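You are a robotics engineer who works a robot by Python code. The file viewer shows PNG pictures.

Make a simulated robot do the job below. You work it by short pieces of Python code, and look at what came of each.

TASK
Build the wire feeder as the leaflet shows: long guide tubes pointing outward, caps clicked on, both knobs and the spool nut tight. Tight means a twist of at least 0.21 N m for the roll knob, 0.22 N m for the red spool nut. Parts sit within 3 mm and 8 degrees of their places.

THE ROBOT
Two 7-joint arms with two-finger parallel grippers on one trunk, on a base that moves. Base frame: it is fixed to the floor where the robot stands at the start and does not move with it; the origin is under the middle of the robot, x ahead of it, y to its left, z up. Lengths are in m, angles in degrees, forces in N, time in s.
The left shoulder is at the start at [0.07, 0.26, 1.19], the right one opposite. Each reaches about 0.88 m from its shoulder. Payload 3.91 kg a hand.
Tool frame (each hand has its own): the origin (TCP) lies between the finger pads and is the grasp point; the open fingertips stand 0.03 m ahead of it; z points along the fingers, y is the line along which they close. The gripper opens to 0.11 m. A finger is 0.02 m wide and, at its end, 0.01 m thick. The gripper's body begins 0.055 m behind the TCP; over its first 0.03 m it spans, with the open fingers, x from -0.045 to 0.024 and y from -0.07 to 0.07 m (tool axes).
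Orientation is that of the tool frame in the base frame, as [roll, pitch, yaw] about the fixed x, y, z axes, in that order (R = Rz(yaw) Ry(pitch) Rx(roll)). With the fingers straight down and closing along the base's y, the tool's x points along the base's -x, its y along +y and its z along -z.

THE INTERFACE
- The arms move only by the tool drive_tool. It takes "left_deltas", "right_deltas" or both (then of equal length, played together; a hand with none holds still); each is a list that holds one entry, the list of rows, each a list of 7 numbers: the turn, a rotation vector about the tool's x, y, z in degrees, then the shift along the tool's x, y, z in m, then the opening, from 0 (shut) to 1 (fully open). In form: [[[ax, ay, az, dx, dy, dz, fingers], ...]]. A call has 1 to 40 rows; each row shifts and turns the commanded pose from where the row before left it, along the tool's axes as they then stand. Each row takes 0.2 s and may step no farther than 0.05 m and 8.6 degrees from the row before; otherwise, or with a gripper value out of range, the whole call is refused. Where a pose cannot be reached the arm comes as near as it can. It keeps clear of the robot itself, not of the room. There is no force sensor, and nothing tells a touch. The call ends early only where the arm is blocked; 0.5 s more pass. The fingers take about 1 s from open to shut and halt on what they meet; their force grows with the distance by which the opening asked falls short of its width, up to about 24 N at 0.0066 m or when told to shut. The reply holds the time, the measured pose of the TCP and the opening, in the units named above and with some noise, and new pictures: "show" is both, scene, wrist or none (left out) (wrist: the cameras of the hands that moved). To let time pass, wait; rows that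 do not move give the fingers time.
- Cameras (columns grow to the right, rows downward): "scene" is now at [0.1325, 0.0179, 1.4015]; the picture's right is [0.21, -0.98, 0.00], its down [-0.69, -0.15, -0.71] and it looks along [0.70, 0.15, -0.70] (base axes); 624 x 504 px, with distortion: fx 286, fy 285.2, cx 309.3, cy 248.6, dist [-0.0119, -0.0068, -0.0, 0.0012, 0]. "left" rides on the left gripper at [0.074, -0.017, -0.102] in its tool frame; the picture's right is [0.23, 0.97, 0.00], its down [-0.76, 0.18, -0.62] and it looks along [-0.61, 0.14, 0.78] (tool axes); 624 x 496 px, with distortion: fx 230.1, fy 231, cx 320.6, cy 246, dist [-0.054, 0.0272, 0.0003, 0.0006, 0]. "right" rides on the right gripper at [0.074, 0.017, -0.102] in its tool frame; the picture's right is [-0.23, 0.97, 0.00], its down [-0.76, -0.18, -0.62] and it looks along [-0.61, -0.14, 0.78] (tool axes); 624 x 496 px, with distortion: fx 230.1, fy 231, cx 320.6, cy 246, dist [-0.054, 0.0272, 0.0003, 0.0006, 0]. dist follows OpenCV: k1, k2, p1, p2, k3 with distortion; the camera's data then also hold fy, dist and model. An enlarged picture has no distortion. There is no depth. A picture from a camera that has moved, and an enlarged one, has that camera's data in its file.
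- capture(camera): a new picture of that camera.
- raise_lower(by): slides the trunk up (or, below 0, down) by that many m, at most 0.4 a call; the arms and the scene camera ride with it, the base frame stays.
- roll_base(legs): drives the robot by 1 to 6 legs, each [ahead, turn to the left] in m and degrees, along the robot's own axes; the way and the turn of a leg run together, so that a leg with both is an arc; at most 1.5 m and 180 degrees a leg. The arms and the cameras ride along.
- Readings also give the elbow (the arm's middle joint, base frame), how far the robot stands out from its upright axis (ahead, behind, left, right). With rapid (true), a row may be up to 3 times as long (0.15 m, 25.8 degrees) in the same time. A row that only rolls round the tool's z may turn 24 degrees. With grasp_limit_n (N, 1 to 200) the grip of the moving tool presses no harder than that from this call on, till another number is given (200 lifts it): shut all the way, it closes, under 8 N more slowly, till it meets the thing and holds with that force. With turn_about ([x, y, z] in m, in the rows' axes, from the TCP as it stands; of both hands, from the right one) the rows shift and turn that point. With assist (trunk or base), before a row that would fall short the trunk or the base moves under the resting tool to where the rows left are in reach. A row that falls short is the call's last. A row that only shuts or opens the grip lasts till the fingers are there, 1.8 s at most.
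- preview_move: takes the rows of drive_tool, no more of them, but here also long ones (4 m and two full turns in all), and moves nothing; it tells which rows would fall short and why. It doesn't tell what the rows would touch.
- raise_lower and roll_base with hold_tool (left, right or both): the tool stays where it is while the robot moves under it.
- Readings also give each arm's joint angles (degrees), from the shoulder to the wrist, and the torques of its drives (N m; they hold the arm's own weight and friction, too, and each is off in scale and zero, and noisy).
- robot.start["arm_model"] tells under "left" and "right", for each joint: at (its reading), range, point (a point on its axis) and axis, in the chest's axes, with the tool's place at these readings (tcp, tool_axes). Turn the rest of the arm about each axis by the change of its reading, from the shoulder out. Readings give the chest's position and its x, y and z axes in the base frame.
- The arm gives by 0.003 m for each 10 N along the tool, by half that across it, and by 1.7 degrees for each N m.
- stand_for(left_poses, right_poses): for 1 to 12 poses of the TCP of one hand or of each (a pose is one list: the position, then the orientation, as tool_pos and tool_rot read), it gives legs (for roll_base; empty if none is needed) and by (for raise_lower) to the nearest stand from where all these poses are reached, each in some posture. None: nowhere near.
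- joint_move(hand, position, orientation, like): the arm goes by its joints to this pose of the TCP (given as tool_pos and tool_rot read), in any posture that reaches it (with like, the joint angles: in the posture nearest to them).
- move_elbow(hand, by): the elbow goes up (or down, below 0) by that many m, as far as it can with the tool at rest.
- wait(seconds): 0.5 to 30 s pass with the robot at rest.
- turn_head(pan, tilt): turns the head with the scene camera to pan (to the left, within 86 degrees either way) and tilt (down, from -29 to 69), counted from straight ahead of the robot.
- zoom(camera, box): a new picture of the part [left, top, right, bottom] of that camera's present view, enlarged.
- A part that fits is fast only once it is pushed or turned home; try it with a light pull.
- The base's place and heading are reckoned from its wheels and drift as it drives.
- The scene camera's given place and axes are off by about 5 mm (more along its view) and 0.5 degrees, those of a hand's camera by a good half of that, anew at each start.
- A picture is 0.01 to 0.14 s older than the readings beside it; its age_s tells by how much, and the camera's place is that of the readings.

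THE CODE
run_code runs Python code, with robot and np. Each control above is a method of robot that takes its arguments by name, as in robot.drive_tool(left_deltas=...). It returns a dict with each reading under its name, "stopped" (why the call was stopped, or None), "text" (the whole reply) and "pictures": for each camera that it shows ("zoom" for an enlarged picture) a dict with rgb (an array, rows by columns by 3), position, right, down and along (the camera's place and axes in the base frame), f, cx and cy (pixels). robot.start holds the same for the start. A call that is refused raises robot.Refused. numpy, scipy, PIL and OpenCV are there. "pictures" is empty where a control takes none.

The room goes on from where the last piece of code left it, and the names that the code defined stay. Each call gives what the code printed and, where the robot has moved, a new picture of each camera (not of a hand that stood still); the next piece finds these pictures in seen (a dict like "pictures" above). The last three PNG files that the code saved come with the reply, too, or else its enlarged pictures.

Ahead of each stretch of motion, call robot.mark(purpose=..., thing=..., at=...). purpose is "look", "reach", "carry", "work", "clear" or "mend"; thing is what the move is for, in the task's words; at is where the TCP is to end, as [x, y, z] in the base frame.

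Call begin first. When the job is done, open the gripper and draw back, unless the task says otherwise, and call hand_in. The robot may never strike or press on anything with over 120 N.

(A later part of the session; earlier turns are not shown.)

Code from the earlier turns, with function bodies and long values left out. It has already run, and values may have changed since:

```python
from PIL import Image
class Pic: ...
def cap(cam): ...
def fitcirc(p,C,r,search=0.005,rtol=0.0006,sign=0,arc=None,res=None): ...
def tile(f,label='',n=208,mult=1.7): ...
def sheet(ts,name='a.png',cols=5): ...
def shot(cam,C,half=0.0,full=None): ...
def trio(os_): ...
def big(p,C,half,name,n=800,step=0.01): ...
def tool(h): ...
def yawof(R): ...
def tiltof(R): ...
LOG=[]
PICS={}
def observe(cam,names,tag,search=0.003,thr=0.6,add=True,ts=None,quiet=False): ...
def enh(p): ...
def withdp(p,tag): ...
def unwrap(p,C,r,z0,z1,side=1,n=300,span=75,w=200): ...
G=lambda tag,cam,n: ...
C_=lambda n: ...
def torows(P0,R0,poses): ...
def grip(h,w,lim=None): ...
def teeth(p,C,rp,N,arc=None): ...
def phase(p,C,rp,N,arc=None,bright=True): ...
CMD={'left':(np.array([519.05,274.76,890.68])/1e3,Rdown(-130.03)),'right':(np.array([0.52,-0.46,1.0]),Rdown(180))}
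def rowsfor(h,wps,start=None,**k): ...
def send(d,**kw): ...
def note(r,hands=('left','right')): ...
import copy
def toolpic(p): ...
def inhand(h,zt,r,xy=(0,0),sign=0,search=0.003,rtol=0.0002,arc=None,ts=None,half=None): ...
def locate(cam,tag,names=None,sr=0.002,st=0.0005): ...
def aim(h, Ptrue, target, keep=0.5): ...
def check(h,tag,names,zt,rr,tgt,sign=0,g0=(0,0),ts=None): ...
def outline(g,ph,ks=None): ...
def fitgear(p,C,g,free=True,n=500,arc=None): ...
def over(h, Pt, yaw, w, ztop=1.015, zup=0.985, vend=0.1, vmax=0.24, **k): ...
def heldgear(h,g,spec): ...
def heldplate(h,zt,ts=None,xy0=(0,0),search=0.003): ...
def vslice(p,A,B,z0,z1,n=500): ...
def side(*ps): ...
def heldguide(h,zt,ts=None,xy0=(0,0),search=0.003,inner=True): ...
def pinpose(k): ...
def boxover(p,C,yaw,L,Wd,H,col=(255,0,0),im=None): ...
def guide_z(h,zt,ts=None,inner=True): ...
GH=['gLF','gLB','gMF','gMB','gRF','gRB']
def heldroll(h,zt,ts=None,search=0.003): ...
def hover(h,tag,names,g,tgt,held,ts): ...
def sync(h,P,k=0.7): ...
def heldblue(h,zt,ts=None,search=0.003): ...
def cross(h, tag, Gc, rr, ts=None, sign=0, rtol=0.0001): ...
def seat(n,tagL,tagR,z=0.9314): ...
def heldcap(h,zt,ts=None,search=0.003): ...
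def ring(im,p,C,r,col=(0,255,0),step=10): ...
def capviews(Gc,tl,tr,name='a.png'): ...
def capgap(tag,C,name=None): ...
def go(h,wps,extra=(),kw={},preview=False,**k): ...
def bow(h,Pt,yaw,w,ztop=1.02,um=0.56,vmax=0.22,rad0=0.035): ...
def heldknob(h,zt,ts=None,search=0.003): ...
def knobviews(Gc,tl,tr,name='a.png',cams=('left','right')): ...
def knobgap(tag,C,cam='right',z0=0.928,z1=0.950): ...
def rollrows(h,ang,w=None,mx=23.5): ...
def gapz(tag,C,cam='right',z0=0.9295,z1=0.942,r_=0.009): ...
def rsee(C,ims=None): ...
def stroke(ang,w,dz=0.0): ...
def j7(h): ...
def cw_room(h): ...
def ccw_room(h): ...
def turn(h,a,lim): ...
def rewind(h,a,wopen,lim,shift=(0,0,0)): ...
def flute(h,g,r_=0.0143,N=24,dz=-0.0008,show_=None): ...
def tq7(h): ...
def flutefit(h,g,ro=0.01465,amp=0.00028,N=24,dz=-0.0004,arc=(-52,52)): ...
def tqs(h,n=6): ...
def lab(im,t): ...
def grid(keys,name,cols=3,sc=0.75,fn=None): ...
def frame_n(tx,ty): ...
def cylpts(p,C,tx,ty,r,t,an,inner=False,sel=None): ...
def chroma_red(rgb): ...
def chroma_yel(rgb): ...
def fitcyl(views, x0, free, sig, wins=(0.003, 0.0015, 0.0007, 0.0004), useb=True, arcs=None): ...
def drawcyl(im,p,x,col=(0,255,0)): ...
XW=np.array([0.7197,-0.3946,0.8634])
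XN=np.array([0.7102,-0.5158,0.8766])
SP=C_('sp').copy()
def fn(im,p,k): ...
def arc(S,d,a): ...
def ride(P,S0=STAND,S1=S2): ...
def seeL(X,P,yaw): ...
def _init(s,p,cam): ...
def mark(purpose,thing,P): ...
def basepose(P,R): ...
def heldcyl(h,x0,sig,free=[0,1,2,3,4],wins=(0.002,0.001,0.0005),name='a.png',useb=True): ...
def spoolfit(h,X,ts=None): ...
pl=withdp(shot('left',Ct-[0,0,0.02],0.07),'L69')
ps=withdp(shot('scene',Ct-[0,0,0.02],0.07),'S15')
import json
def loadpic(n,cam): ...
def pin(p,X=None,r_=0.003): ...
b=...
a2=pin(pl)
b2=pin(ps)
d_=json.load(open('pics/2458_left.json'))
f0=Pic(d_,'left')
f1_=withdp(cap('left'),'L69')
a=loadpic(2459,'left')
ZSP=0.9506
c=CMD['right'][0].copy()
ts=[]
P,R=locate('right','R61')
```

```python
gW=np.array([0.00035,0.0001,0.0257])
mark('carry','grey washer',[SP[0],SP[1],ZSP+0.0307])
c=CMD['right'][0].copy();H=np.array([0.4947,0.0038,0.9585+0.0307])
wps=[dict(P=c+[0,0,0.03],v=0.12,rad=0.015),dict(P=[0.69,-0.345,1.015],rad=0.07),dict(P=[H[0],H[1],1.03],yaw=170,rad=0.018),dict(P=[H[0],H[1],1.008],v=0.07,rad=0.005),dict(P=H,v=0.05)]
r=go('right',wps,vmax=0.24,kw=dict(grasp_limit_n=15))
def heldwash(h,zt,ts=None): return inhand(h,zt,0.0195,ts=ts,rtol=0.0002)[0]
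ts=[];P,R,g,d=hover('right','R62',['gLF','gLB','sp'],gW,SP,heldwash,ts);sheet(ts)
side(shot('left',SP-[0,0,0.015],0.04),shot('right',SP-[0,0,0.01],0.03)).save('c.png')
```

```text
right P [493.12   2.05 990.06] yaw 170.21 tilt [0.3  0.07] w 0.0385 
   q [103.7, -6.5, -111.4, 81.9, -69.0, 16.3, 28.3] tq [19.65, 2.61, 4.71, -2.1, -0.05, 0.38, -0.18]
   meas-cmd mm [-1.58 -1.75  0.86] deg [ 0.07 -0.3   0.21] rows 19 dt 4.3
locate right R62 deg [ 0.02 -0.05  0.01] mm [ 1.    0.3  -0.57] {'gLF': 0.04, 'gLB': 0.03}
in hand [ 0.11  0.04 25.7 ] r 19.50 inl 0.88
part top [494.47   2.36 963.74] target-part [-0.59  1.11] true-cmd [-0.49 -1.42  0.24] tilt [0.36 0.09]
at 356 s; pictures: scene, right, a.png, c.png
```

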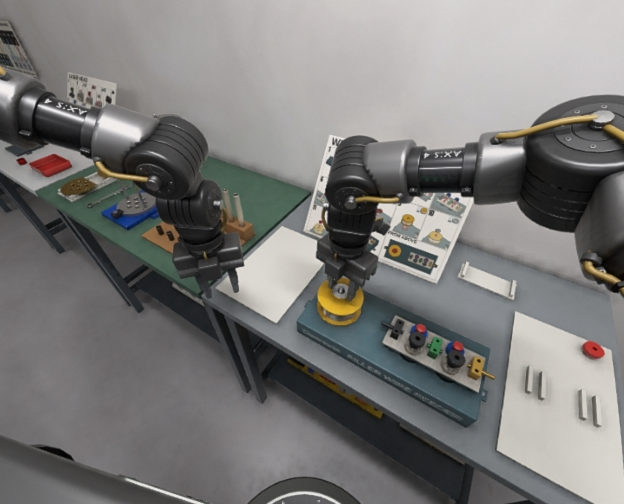

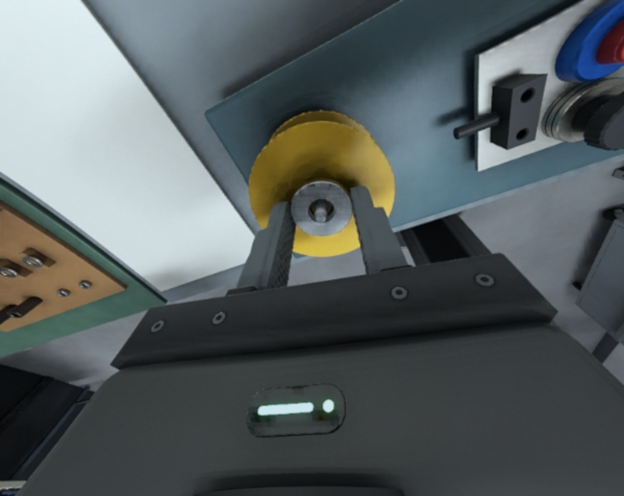

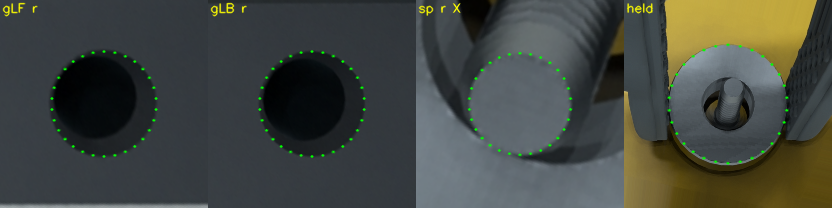

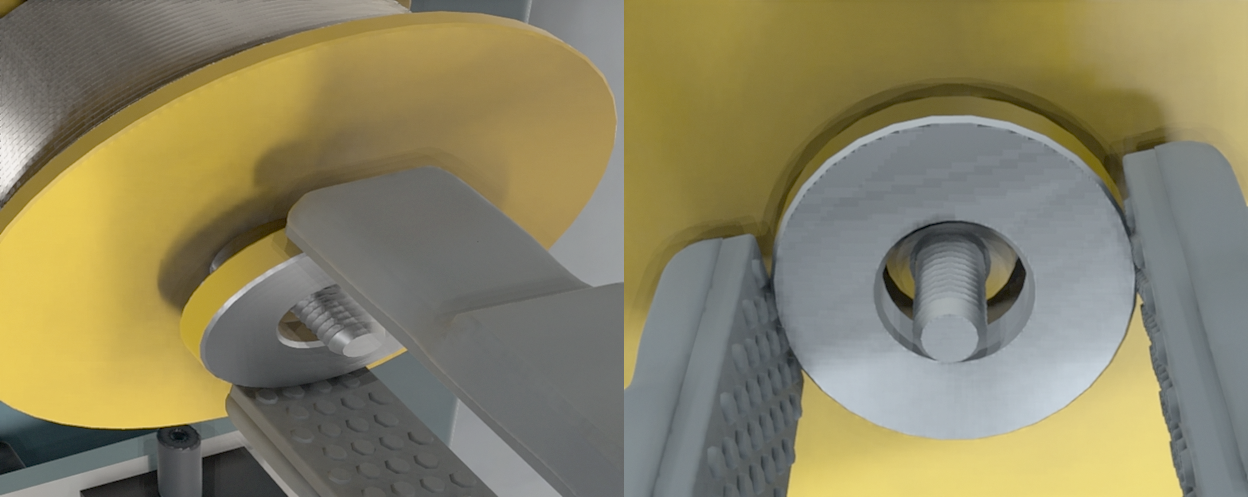

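```python
c=CMD['right'][0].copy();cx=c[:2]+[-0.0004,0.0007]
r=go('right',[dict(P=[*cx,c[2]-0.002],v=0.025,rad=0.001),dict(P=[*cx,ZSP+0.0307-0.0003],v=0.025)],kw=dict(grasp_limit_n=15))
ts=[];P,R,g,d=hover('right','R63',['gLF','gLB','sp'],gW,SP,heldwash,ts)
side(shot('left',SP-[0,0,0.015],0.04),shot('right',SP-[0,0,0.015],0.03)).save('c.png')
pa=G('R61','right','nut');pb=G('R60','right','nut')
Image.fromarray(np.hstack([enh(pa)[:496],enh(pb)[:496],unwrap(pa,np.r_[XN[:2],0],0.019,0.855,0.88,n=496,span=70,w=300)])).save('b.png')
```

```text
right P [493.52   4.97 983.19] yaw 170.06 tilt [0.32 0.16] w 0.0385 
   q [102.8, -6.8, -111.7, 81.6, -68.6, 15.6, 28.3] tq [19.05, 3.18, 4.88, -2.34, 0.11, 0.44, -0.25]
   meas-cmd mm [-0.78  0.47  2.19] deg [ 0.16 -0.32  0.06] rows 2 dt 1.0
locate right R63 deg [-0.02 -0.01  0.01] mm [ 0.07 -0.68 -0.21] {'gLF': 0.05, 'gLB': 0.05}
in hand [ 0.51  0.06 25.7 ] r 19.61 inl 0.57
part top [494.25   4.15 957.26] target-part [-0.36 -0.68] true-cmd [-0.69 -0.27  1.96] tilt [0.34 0.14]
at 357 s; pictures: scene, right, c.png, b.png
```

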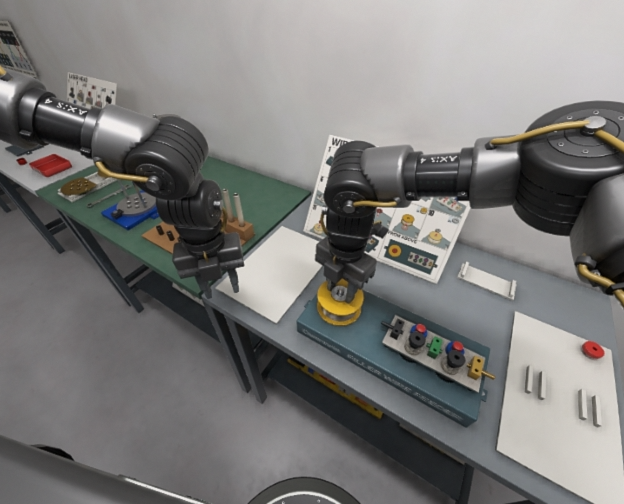

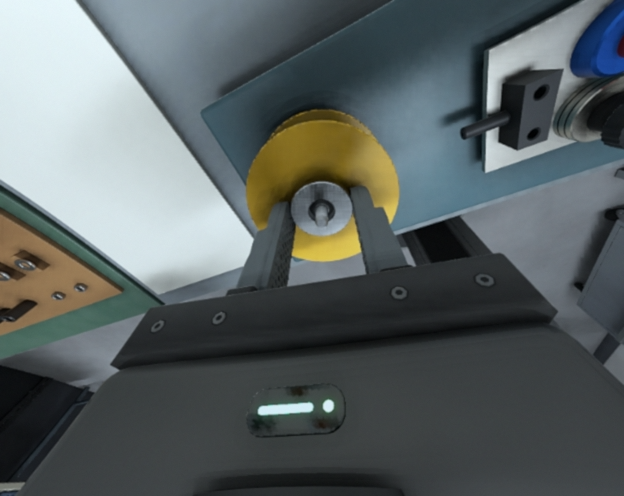

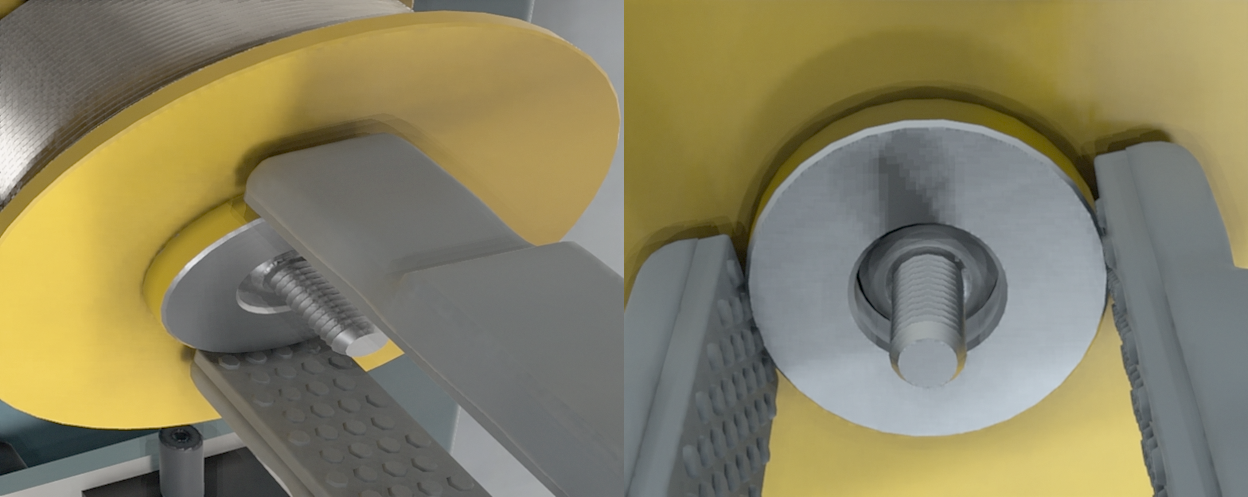

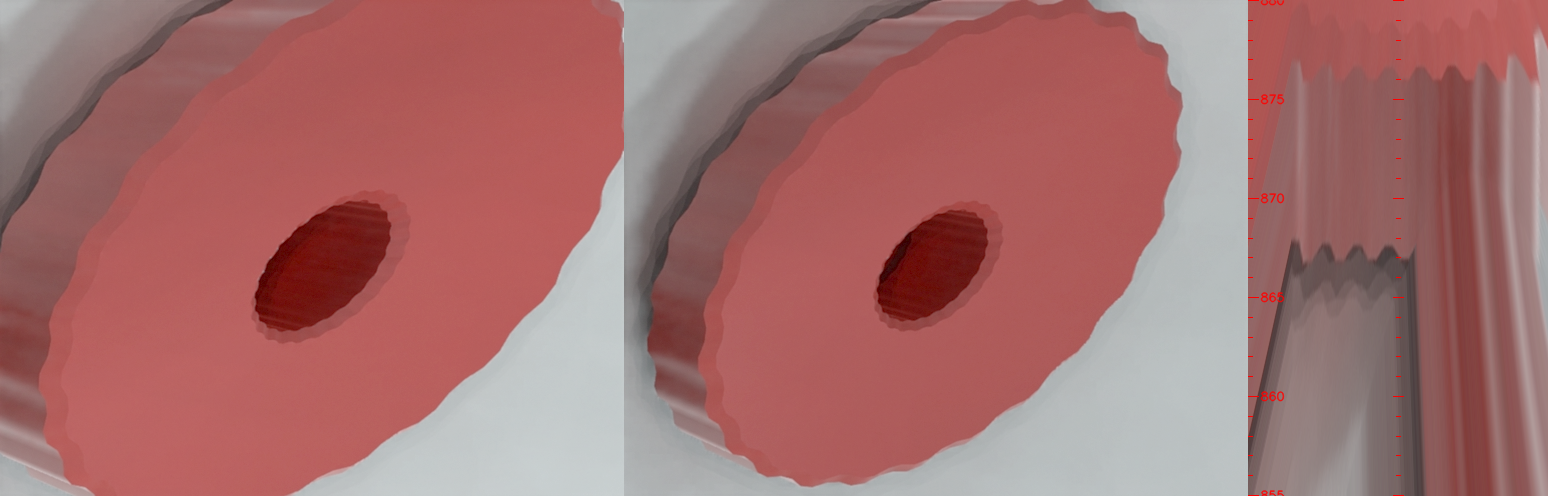

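```python
c=CMD['right'][0].copy()
mark('clear','grey washer',[c[0],c[1],1.02])
grip('right',0.05)
TN=np.array([XN[0],XN[1],0.895])
mark('reach','red spool nut',TN)
pre=TN+[0.0005,0.0005,0.027]
wps=[dict(P=[c[0],c[1],1.022],rad=0.016,v=0.16),dict(P=[0.62,-0.3,1.015],yaw=188,w=0.054,rad=0.1),dict(P=[pre[0],pre[1],0.97],yaw=200,rad=0.04),dict(P=pre,v=0.11)]
r=go('right',wps,vmax=0.24)
ts=[];p=shot('right',XN,0.024);f1=fitcirc(p,XN,0.00425,search=0.004,rtol=0.0002);f2=fitcirc(p,XN+[0,0,0.00075],0.005,search=0.004,rtol=0.0002);ts+=[tile(f1,n=300),tile(f2,n=300),big(p,XN+[0,0,0.0007],0.024,None,n=300)]
print([(np.round(f['C']*1e3,2),round(f['r']*1e3,2),round(f['inl'],2)) for f in(f1,f2)]);sheet(ts)
observe('left',['sp','gLF','gLB'],'L70',search=0.004);locate('left','L70');observe('scene',GH+['sp'],'S16',search=0.004,quiet=True);locate('scene','S16')
Ct=np.r_[SP[:2],0.9556];pl=withdp(shot('left',Ct,0.03),'L70');ps=withdp(shot('scene',Ct,0.03),'S16')
fs=[fitcirc(q,Ct,0.0195,search=0.003,rtol=0.0003) for q in(pl,ps)];print([(np.round(f['C']*1e3,2),round(f['r']*1e3,2),round(f['inl'],2)) for f in fs],trio(fs))
Image.fromarray(np.hstack([enh(pl)[:496],enh(ps)[:496],unwrap(pl,np.r_[SP[:2],0],0.02,0.945,0.965,n=496,span=70,w=300)])).save('c.png')
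```

```text
right P [493.72   5.25 982.9 ] yaw 170.07 tilt [0.3  0.13] w 0.0498 
   q [102.8, -6.9, -111.8, 81.5, -68.6, 15.7, 28.3] tq [19.47, 2.51, 5.37, -2.13, -0.12, 0.31, -0.2]
   meas-cmd mm [-0.58  0.75  1.9 ] deg [ 0.13 -0.3   0.07] rows 1 dt 0.5
right P [ 709.12 -516.29  922.59] yaw -159.86 tilt [0.23 0.02] w 0.0537 
   q [101.5, 51.6, -127.9, 73.0, -63.9, 14.8, -68.1] tq [16.96, -2.43, 3.95, -2.54, -0.03, 0.37, -0.24]
   meas-cmd mm [-1.58 -0.99  0.59] deg [ 0.02 -0.23  0.14] rows 19 dt 4.3
[(array([ 708.33, -516.43,  876.6 ]), np.float64(4.31), np.float64(0.94)), (array([ 708.35, -516.43,  877.35]), np.float64(5.02), np.float64(0.67))]
sp left [490.66   6.64 971.76] d [-3.22  3.17] r 3.49 inl 0.39 X
gLF left [ 483.02 -132.87  937.34] d [-0.84 -2.34] r 3.58 inl 0.76 
gLB left [ 505.11 -132.93  937.36] d [-0.75 -2.42] r 3.58 inl 0.75 
locate left L70 deg [ 0.05 -0.01  0.08] mm [ 0.7   0.41 -0.41] {'gLF': 0.01, 'gLB': 0.02}
locate scene S16 deg [ 0.02 -0.07 -0.06] mm [ 0.92 -0.12 -0.43] {'gRF': 0.06, 'gRB': 0.04, 'sp': 0.02}
[(array([493.75,   3.01, 955.6 ]), np.float64(20.0), np.float64(0.75)), (array([494.49,   3.95, 955.6 ]), np.float64(19.66), np.float64(0.83))] (array([0.4937, 0.0037, 0.9562]), array([0.298, 0.298]))
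at 362 s; pictures: scene, right, a.png, c.png
```

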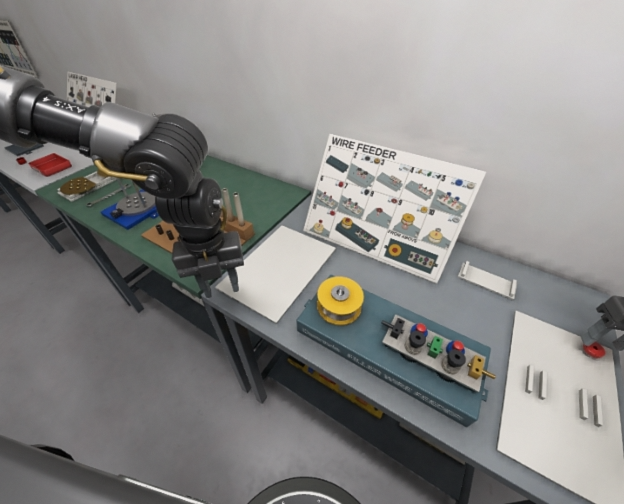

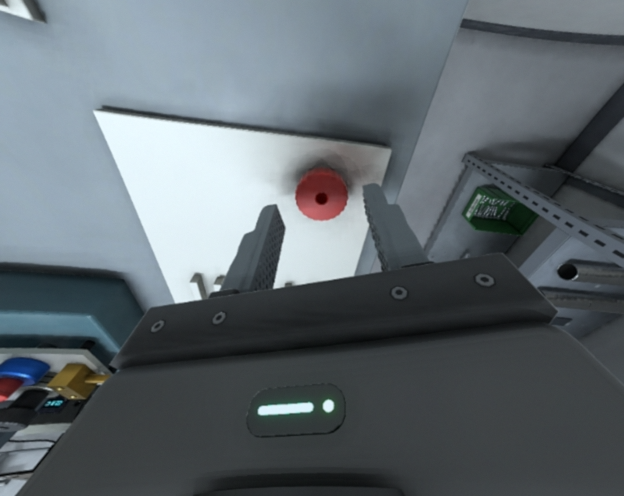

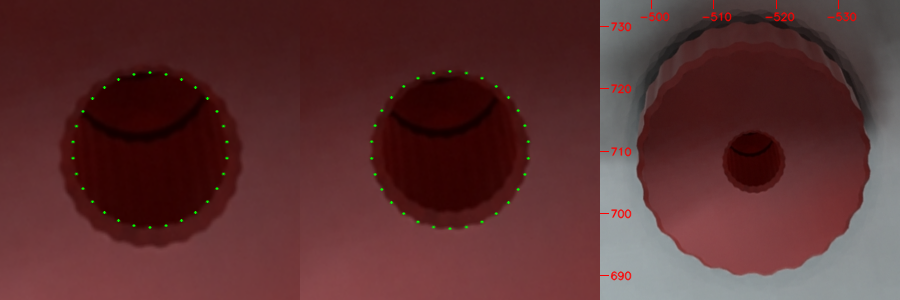

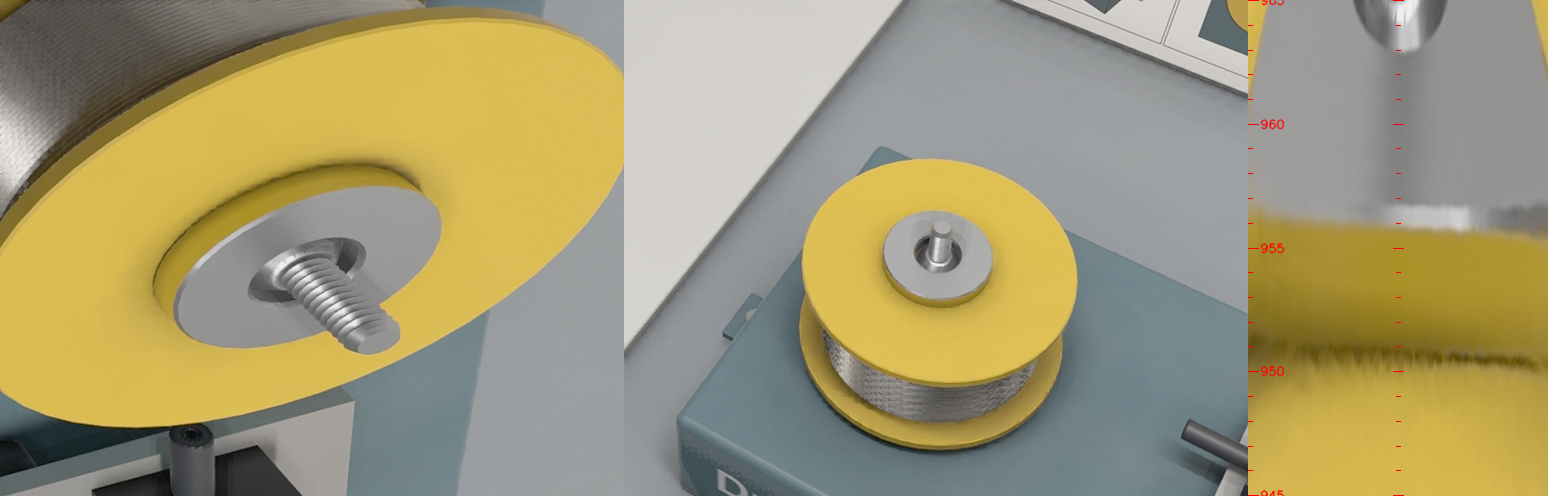

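```python
c=CMD['right'][0].copy()
r=go('right',[dict(P=[c[0]-0.0007,c[1]-0.0001,0.8942],w=0.048,v=0.06)],extra=[[0,0,0,0,0,0,0]],kw=dict(grasp_limit_n=15))
ts=[]
for zt in(0.0175,0.0185,0.0195): g,o=inhand('right',zt,0.0043,ts=ts,rtol=0.0001,sign=1)
sheet(ts)
P,R=tool('right'); side(shot('scene',XN,0.04),shot('right',XN,0.03)).save('c.png')
```

```text
right P [ 708.98 -514.32  893.85] yaw -159.92 tilt [0.34 0.03] w 0.0369 
   q [95.5, 51.4, -124.3, 70.3, -62.3, 12.9, -69.5] tq [17.84, -1.33, 4.27, -2.59, -0.17, 0.41, -0.25]
   meas-cmd mm [-1.02  1.08 -0.35] deg [ 0.03 -0.34  0.08] rows 5 dt 2.3
in hand [ 0.12  0.16 17.5 ] r 4.31 inl 0.68
in hand [-0.48  0.05 18.5 ] r 4.35 inl 0.69
in hand [-1.07 -0.09 19.5 ] r 4.38 inl 0.71
at 364 s; pictures: scene, right, a.png, c.png
```

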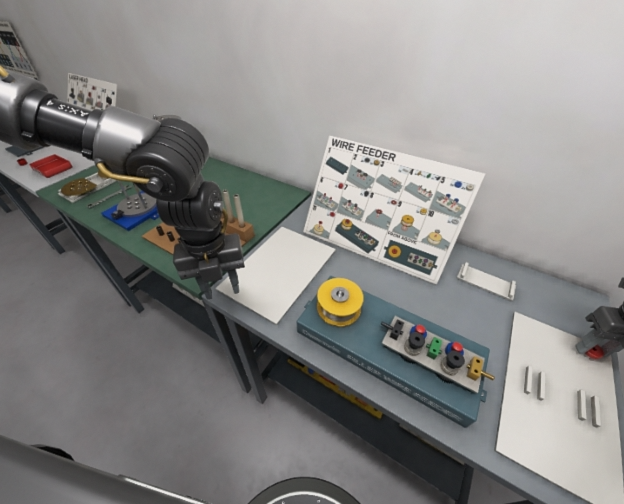

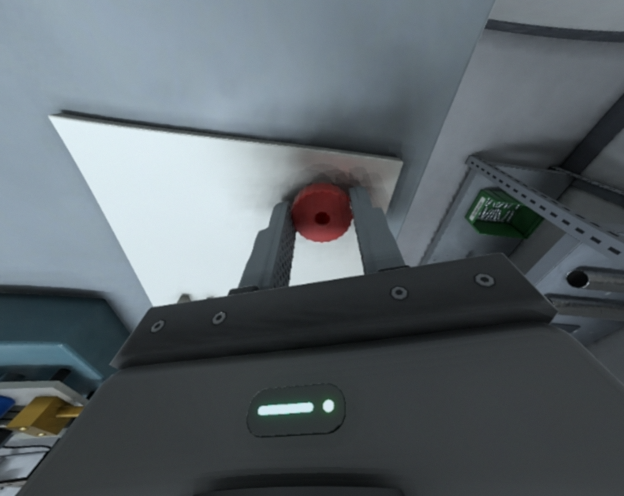

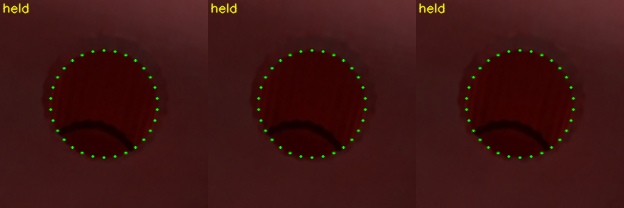

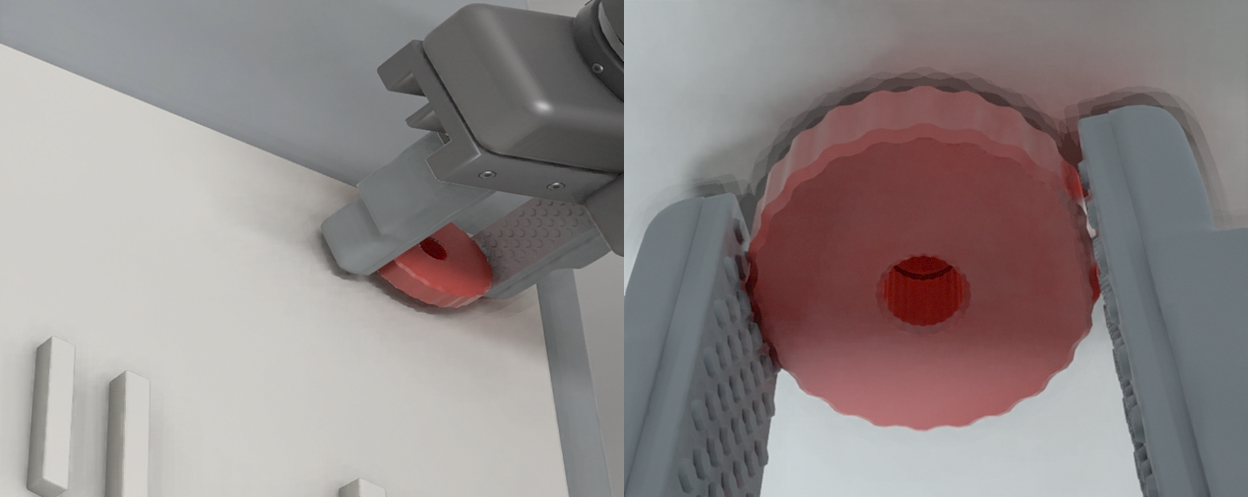

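```python
gN=np.array([0.0,0.00012,0.0177]);HN=0.01825
mark('carry','red spool nut',[SP[0],SP[1],0.9563+HN+gN[2]+0.005])
c=CMD['right'][0].copy();H=np.array([0.4946,0.0042,SP[2]+0.005+HN+gN[2]])
wps=[dict(P=c+[0,0,0.03],v=0.12,rad=0.015),dict(P=[0.675,-0.44,1.02],yaw=238,rad=0.07),dict(P=[H[0],H[1],1.033],yaw=352,rad=0.018),dict(P=H,yaw=355,v=0.07)]
r=go('right',wps,vmax=0.22,wmax=42.,kw=dict(grasp_limit_n=15))
def heldnut(h,zt,ts=None,search=0.003): return inhand(h,zt,0.0043,rtol=0.0001,sign=1,search=search,ts=ts)[0]
ts=[];P,R,g,d=hover('right','R64',GH,gN,SP,heldnut,ts);sheet(ts,cols=7)
side(shot('left',SP,0.035),shot('right',SP,0.04)).save('c.png')
```

```text
right P [ 492.64    5.42 1013.24] yaw -4.98 tilt [0.44 0.05] w 0.0369 
   q [110.3, -7.8, -116.7, 84.4, -62.5, 22.3, -152.5] tq [19.48, 4.79, 4.36, -3.14, 0.0, 0.34, -0.19]
   meas-cmd mm [-1.96  1.22  0.53] deg [ 0.05 -0.44  0.02] rows 25 dt 5.4
locate right R64 deg [ 0.04 -0.01 -0.03] mm [ 0.46 -1.32 -0.19] {'gLF': 0.03, 'gLB': 0.05, 'gMB': 0.06, 'gRB': 0.01}
in hand [-0.02  0.14 17.7 ] r 4.33 inl 0.68
part top [493.27   4.28 995.35] target-part [ 0.62 -0.81] true-cmd [-1.5  -0.08  0.34] tilt [0.45 0.09]
at 369 s; pictures: scene, right, a.png, c.png
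```

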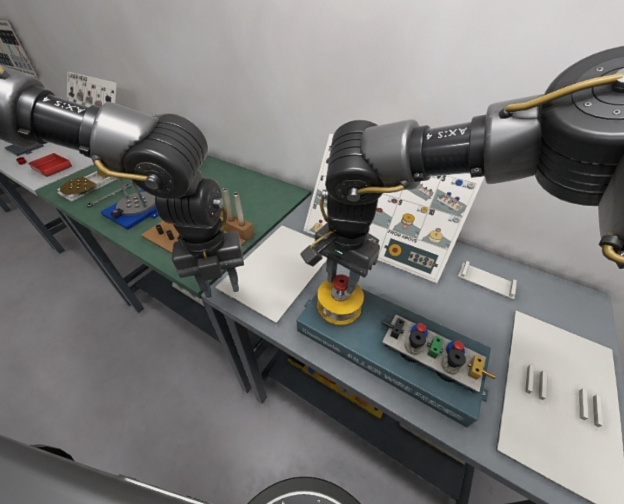

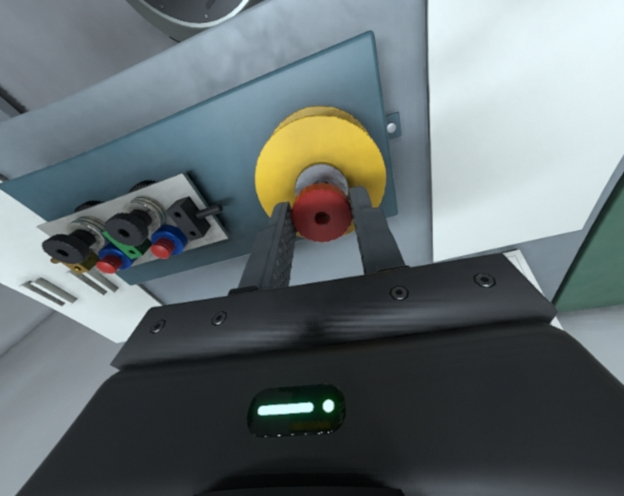

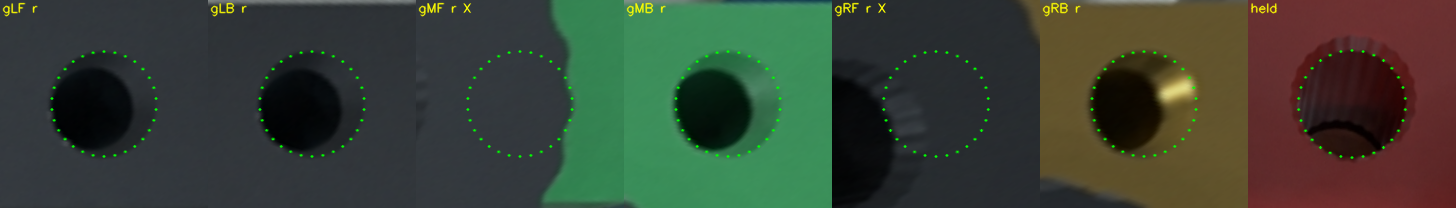

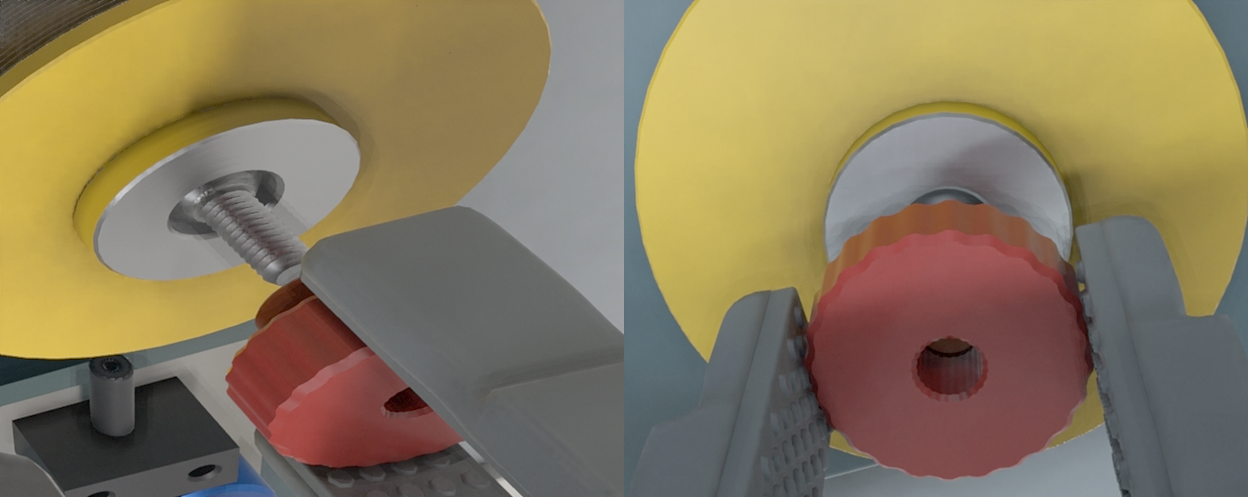

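```python
c=CMD['right'][0].copy();cx=c[:2]+[0.0003,-0.00055]
r=go('right',[dict(P=[*cx,c[2]-0.003],v=0.025,rad=0.001),dict(P=[*cx,0.9635+HN+gN[2]],v=0.022)],kw=dict(grasp_limit_n=15))
ts=[];P,R,g,d=hover('right','R65',GH,gN,SP,heldnut,ts);sheet(ts,cols=7)
def lsee(ims=None,r_=0.019):
    NL[0]+=1;tag='L%d'%NL[0];observe('left',['gLF','gLB'],tag,search=0.004,quiet=True);locate('left',tag)
    p=withdp(shot('left',np.r_[SP[:2],0.965],0.026),tag);PICS[tag,'left','nut']=p
    if ims is not None: ims.append(np.hstack([enh(p)[:496],unwrap(p,np.r_[SP[:2],0],r_,0.95,0.99,n=496,span=85,w=300)]))
    return p
NL=[70];ims=[];p=lsee(ims);Image.fromarray(np.hstack(ims)).save('c.png')
```

```text
right P [492.72   3.55 999.92] yaw -5.01 tilt [0.56 0.22] w 0.0369 
   q [109.0, -7.9, -117.3, 84.4, -61.8, 20.9, -152.3] tq [19.25, 3.83, 4.83, -2.58, -0.02, 0.53, -0.18]
   meas-cmd mm [-2.18 -0.1   0.47] deg [ 0.22 -0.56 -0.01] rows 4 dt 1.2
locate right R65 deg [-0.04 -0.   -0.02] mm [ 0.16 -0.2   0.15] {'gLF': 0.03, 'gLB': 0.02, 'gMB': 0.06, 'gRB': 0.04}
in hand [-0.03  0.12 17.7 ] r 4.31 inl 0.58
part top [493.09   3.43 982.39] target-part [0.8  0.04] true-cmd [-2.02 -0.39  0.63] tilt [0.56 0.18]
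locate left L71 deg [ 0.05 -0.01  0.07] mm [ 0.67  0.4  -0.41] {'gLF': 0.01, 'gLB': 0.02}
at 371 s; pictures: scene, right, a.png, c.png
```

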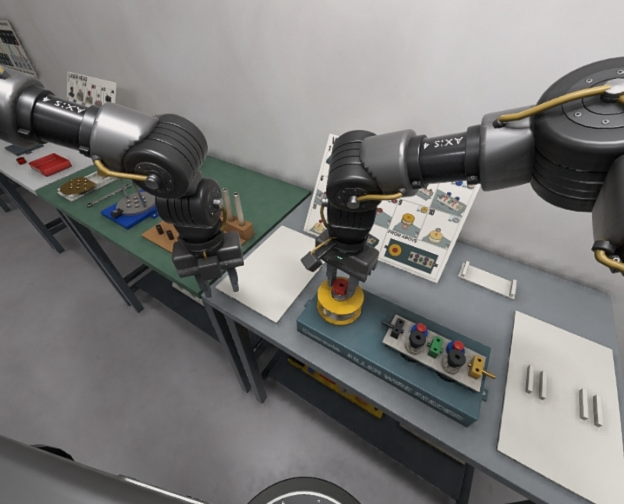

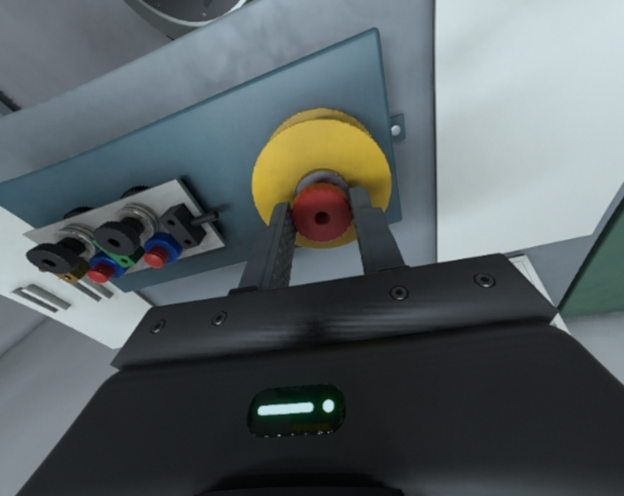

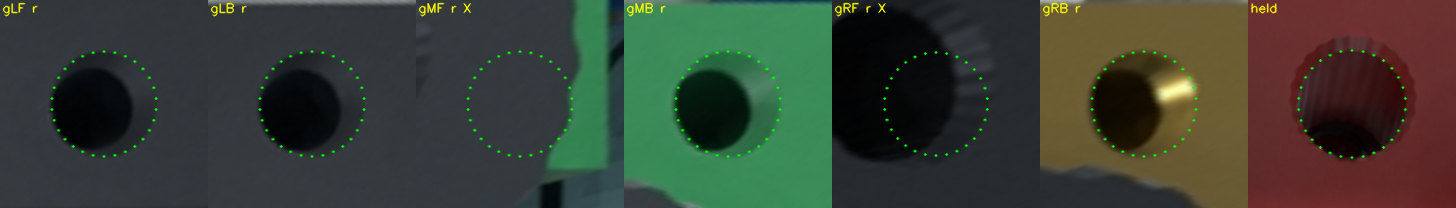

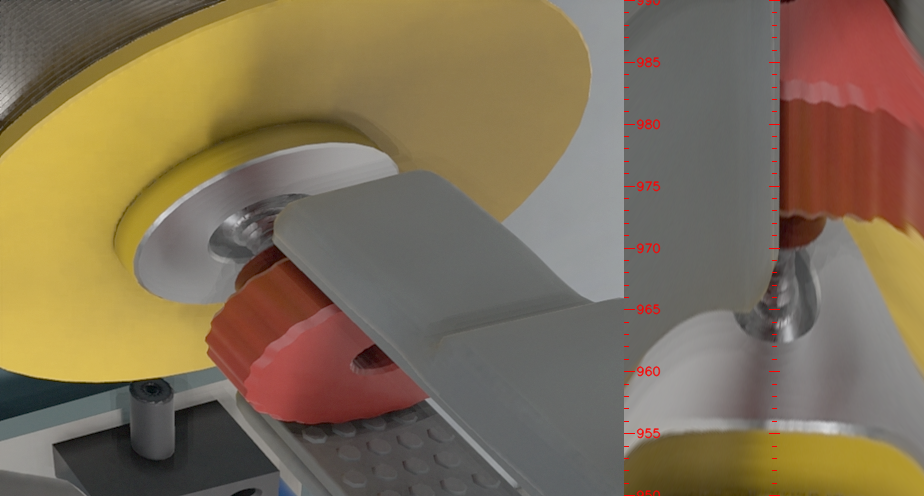

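```python
c=CMD['right'][0].copy()
mark('work','red spool nut',[c[0]+0.0007,c[1],0.9563+HN+gN[2]])
r=go('right',[dict(P=[c[0]+0.0007,c[1],c[2]-0.0038],v=0.02)],kw=dict(grasp_limit_n=15))
ts=[];P,R,g,d=hover('right','R66',GH,gN,SP,heldnut,ts)
ims=[];p=lsee(ims);Image.fromarray(np.hstack(ims)).save('c.png');print(CMD['right'][0],j7('right'))
```

```text
right P [492.23   3.34 995.98] yaw -5.07 tilt [0.44 0.2 ] w 0.0369 
   q [108.7, -7.9, -117.5, 84.3, -61.6, 20.8, -152.5] tq [17.25, 3.45, 3.31, -2.66, -0.22, 0.41, -0.28]
   meas-cmd mm [-3.37 -0.31  0.33] deg [ 0.2  -0.44 -0.07] rows 2 dt 0.6
locate right R66 deg [-0.06 -0.07  0.02] mm [ 1.42 -0.06  1.  ] {'gLF': 0.02, 'gLB': 0.02, 'gMB': 0.05, 'gRB': 0.03}
in hand [-0.01  0.18 17.7 ] r 4.29 inl 0.67
part top [493.96   3.42 979.39] target-part [-0.07  0.05] true-cmd [-1.82 -0.45  1.44] tilt [0.51 0.14]
locate left L72 deg [-0.02 -0.    0.04] mm [0.34 0.05 0.26] {'gLF': 0.04, 'gLB': 0.04}
[0.4956 0.0036 0.9957] -152.5
at 371 s; pictures: scene, c.png
```

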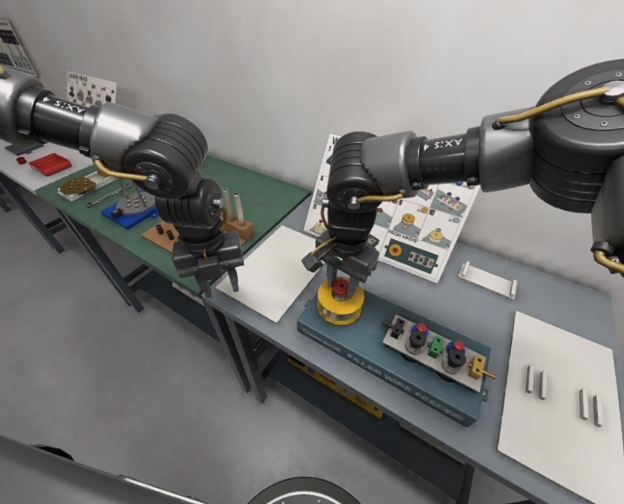

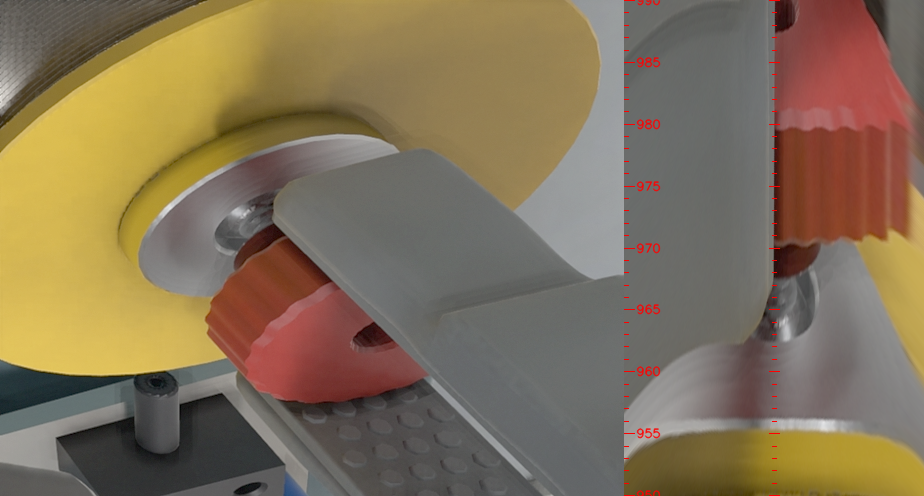

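```python
a=cw_room('right')+2;turn('right',a,12);ANG=a
ts=[];P,R,g,d=hover('right','R67',GH,gN,SP,heldnut,ts)
ims=[];p=lsee(ims);Image.fromarray(np.hstack(ims)).save('c.png');print(CMD['right'][0],j7('right'),tq7('right'))
```

```text
right P [492.52   2.98 995.53] yaw 40.67 tilt [ 0.08 -0.11] w 0.0369 
   q [102.7, -6.4, -108.5, 80.8, -72.3, 15.6, 156.4] tq [19.26, 3.11, 5.23, -3.19, 0.1, -0.17, -0.13]
   meas-cmd mm [-3.08 -0.67  0.97] deg [-0.11 -0.08  0.17] rows 15 dt 3.4
locate right R67 deg [ 0.   -0.05  0.06] mm [1.57 0.23 0.25] {'gLF': 0.06, 'gLB': 0.06}
in hand [ 0.02  0.14 17.7 ] r 4.30 inl 0.64
part top [494.08   3.34 978.13] target-part [-0.19  0.13] true-cmd [-1.46 -0.38  1.28] tilt [ 0.13 -0.11]
locate left L73 deg [-0.03 -0.03  0.03] mm [ 0.33 -0.01  0.3 ] {'gLF': 0.01, 'gLB': 0.01}
[0.4956 0.0036 0.9946] 156.4 -0.13
at 375 s; pictures: scene, right, c.png
```

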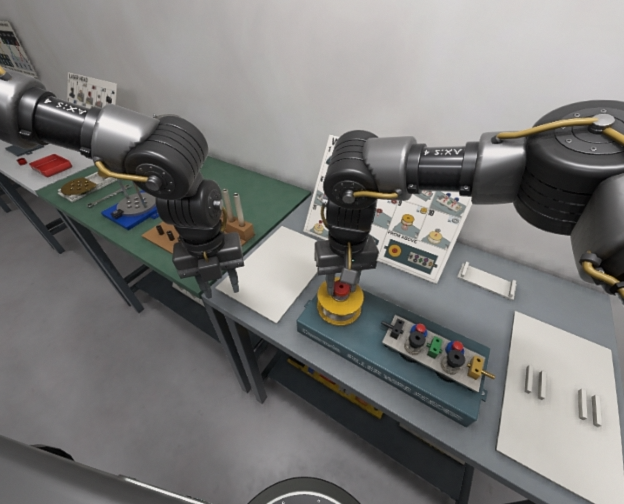

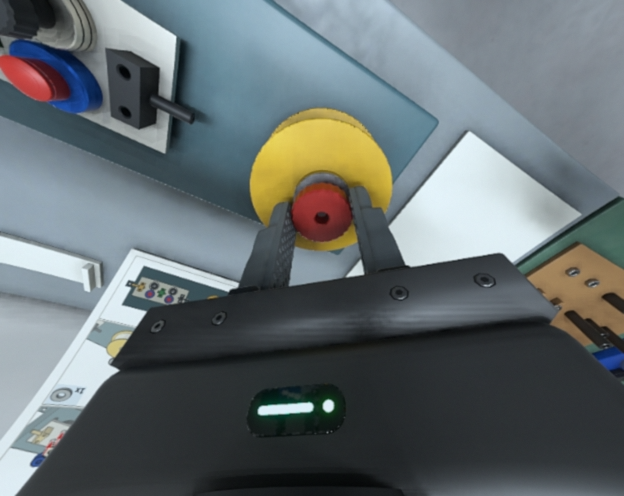

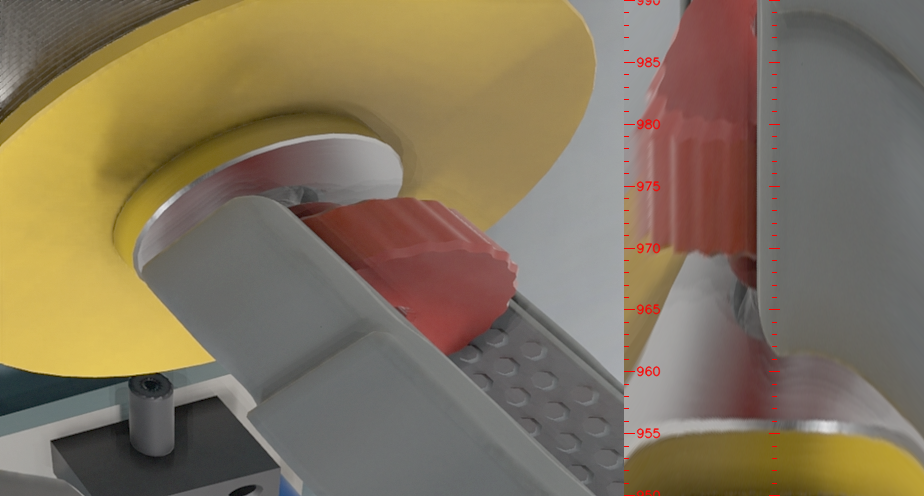

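```python
ims=[]
for i in range(3):
    rewind('right',ccw_room('right'),0.047,12,shift=(-0.0002,0.0001,0.0005) if i==0 else (0,0,0))
    a=min(cw_room('right')+2,322);turn('right',a,12);ANG+=a;print('ANG',ANG,'tq',tq7('right'))
    p=lsee();ims.append(unwrap(p,np.r_[SP[:2],0],0.019,0.95,0.985,n=700,span=85,w=340))
    if tq7('right')>-0.05: break
Image.fromarray(np.hstack(ims)).save('c.png')
ts=[];P,R,g,d=hover('right','R68',GH,gN,SP,heldnut,ts);sheet(ts,cols=7)
z=[(round(l['t']),float(l['tq'][6]),float(l['q'][6])) for l in LOG if l['h']=='right' and l['t']>315];print(z,np.mean([x[1] for x in z]),np.std([x[1] for x in z]))
```

```text
right P [492.13   3.75 996.58] yaw -2.75 tilt [ 0.05 -0.07] w 0.0369 
   q [114.6, -11.5, -128.9, 86.1, -47.3, 26.7, -148.4] tq [18.84, 5.12, 3.3, -4.12, -0.02, 0.33, -0.19]
   meas-cmd mm [-3.28 -0.03  1.53] deg [-0.07 -0.04  0.35] rows 18 dt 4.8
right P [492.56   4.45 994.54] yaw 46.88 tilt [ 0.11 -0.11] w 0.0369 
   q [102.5, -6.3, -108.3, 80.9, -72.5, 15.2, 150.2] tq [20.02, 4.32, 4.59, -2.91, -0.8, 0.16, -0.2]
   meas-cmd mm [-2.86  0.67  0.56] deg [-0.11 -0.11  0.38] rows 15 dt 3.5
ANG 624.9 tq -0.2
locate left L74 deg [ 0.01 -0.    0.02] mm [ 0.22  0.03 -0.14] {'gLF': 0.02, 'gLB': 0.02}
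right P [493.18   4.94 994.57] yaw -2.93 tilt [-0.08  0.06] w 0.0369 
   q [113.6, -10.8, -127.2, 85.8, -49.5, 25.8, -149.3] tq [18.3, 4.68, 3.55, -4.43, -0.08, 0.38, -0.3]
   meas-cmd mm [-2.23  1.16  0.59] deg [0.06 0.08 0.37] rows 18 dt 4.6
right P [493.52   3.63 992.72] yaw 45.49 tilt [ 0.06 -0.07] w 0.037 
   q [103.0, -6.5, -110.0, 81.2, -70.7, 15.9, 152.1] tq [20.7, 4.63, 4.26, -2.75, -0.7, 0.02, -0.13]
   meas-cmd mm [-1.9  -0.15 -0.18] deg [-0.07 -0.06  0.09] rows 15 dt 3.5
ANG 936.2 tq -0.13
locate left L75 deg [0.01 0.   0.02] mm [ 0.13  0.06 -0.08] {'gLF': 0.01, 'gLB': 0.02}
right P [493.82   4.03 993.38] yaw -2.27 tilt [-0.1  -0.04] w 0.037 
   q [113.0, -10.7, -126.8, 85.4, -50.3, 25.6, -150.6] tq [19.53, 5.61, 3.89, -4.28, 0.04, 0.14, -0.21]
   meas-cmd mm [-1.6   0.25  0.48] deg [-0.04  0.1   0.23] rows 18 dt 5.1
right P [493.65   4.79 992.87] yaw 45.15 tilt [ 0.19 -0.06] w 0.0369 
   q [102.8, -6.5, -109.8, 81.1, -70.9, 15.6, 152.5] tq [19.54, 3.85, 4.46, -1.89, -0.62, 0.77, -0.15]
   meas-cmd mm [-1.76  1.02  1.06] deg [-0.06 -0.19  0.25] rows 15 dt 3.5
ANG 1248.8000000000002 tq -0.15
locate left L76 deg [ 0.02 -0.    0.01] mm [ 0.19  0.02 -0.16] {'gLF': 0.02, 'gLB': 0.02}
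locate right R68 deg [-0.01 -0.02  0.01] mm [ 0.48 -0.12  0.3 ] {'gLB': 0.01}
in hand [ 0.87  0.11 17.7 ] r 4.29 inl 0.53
part top [493.54   4.11 975.48] target-part [ 0.34 -0.64] true-cmd [-1.25  0.89  1.37] tilt [ 0.21 -0.07]
[(317, -0.27, -42.9), (319, -0.28, -42.2), (323, -0.19, 29.4), (324, -0.29, 29.6), (326, -0.2, 28.4), (327, -0.26, 28.4), (331, -0.27, -3.5), (334, -0.16, -7.2), (336, -0.15, -3.8), (340, -0.24, 29.9), (342, -0.2, 29.4), (344, -0.27, 28.6), (344, -0.25, 28.6), (349, -0.3, -15.0), (352, -0.29, -15.0), (356, -0.18, 28.3), (357, -0.25, 28.3), (357, -0.2, 28.3), (362, -0.24, -68.1), (364, -0.25, -69.5), (369, -0.19, -152.5), (370, -0.18, -152.3), (371, -0.28, -152.5), (374, -0.13, 156.4), (379, -0.19, -148.4), (383, -0.2, 150.2), (387, -0.3, -149.3), (391, -0.13, 152.1), (396, -0.21, -150.6), (400, -0.15, 152.5)] -0.22333333333333333 0.05140255073653663
at 399 s; pictures: scene, right, c.png, a.png
```

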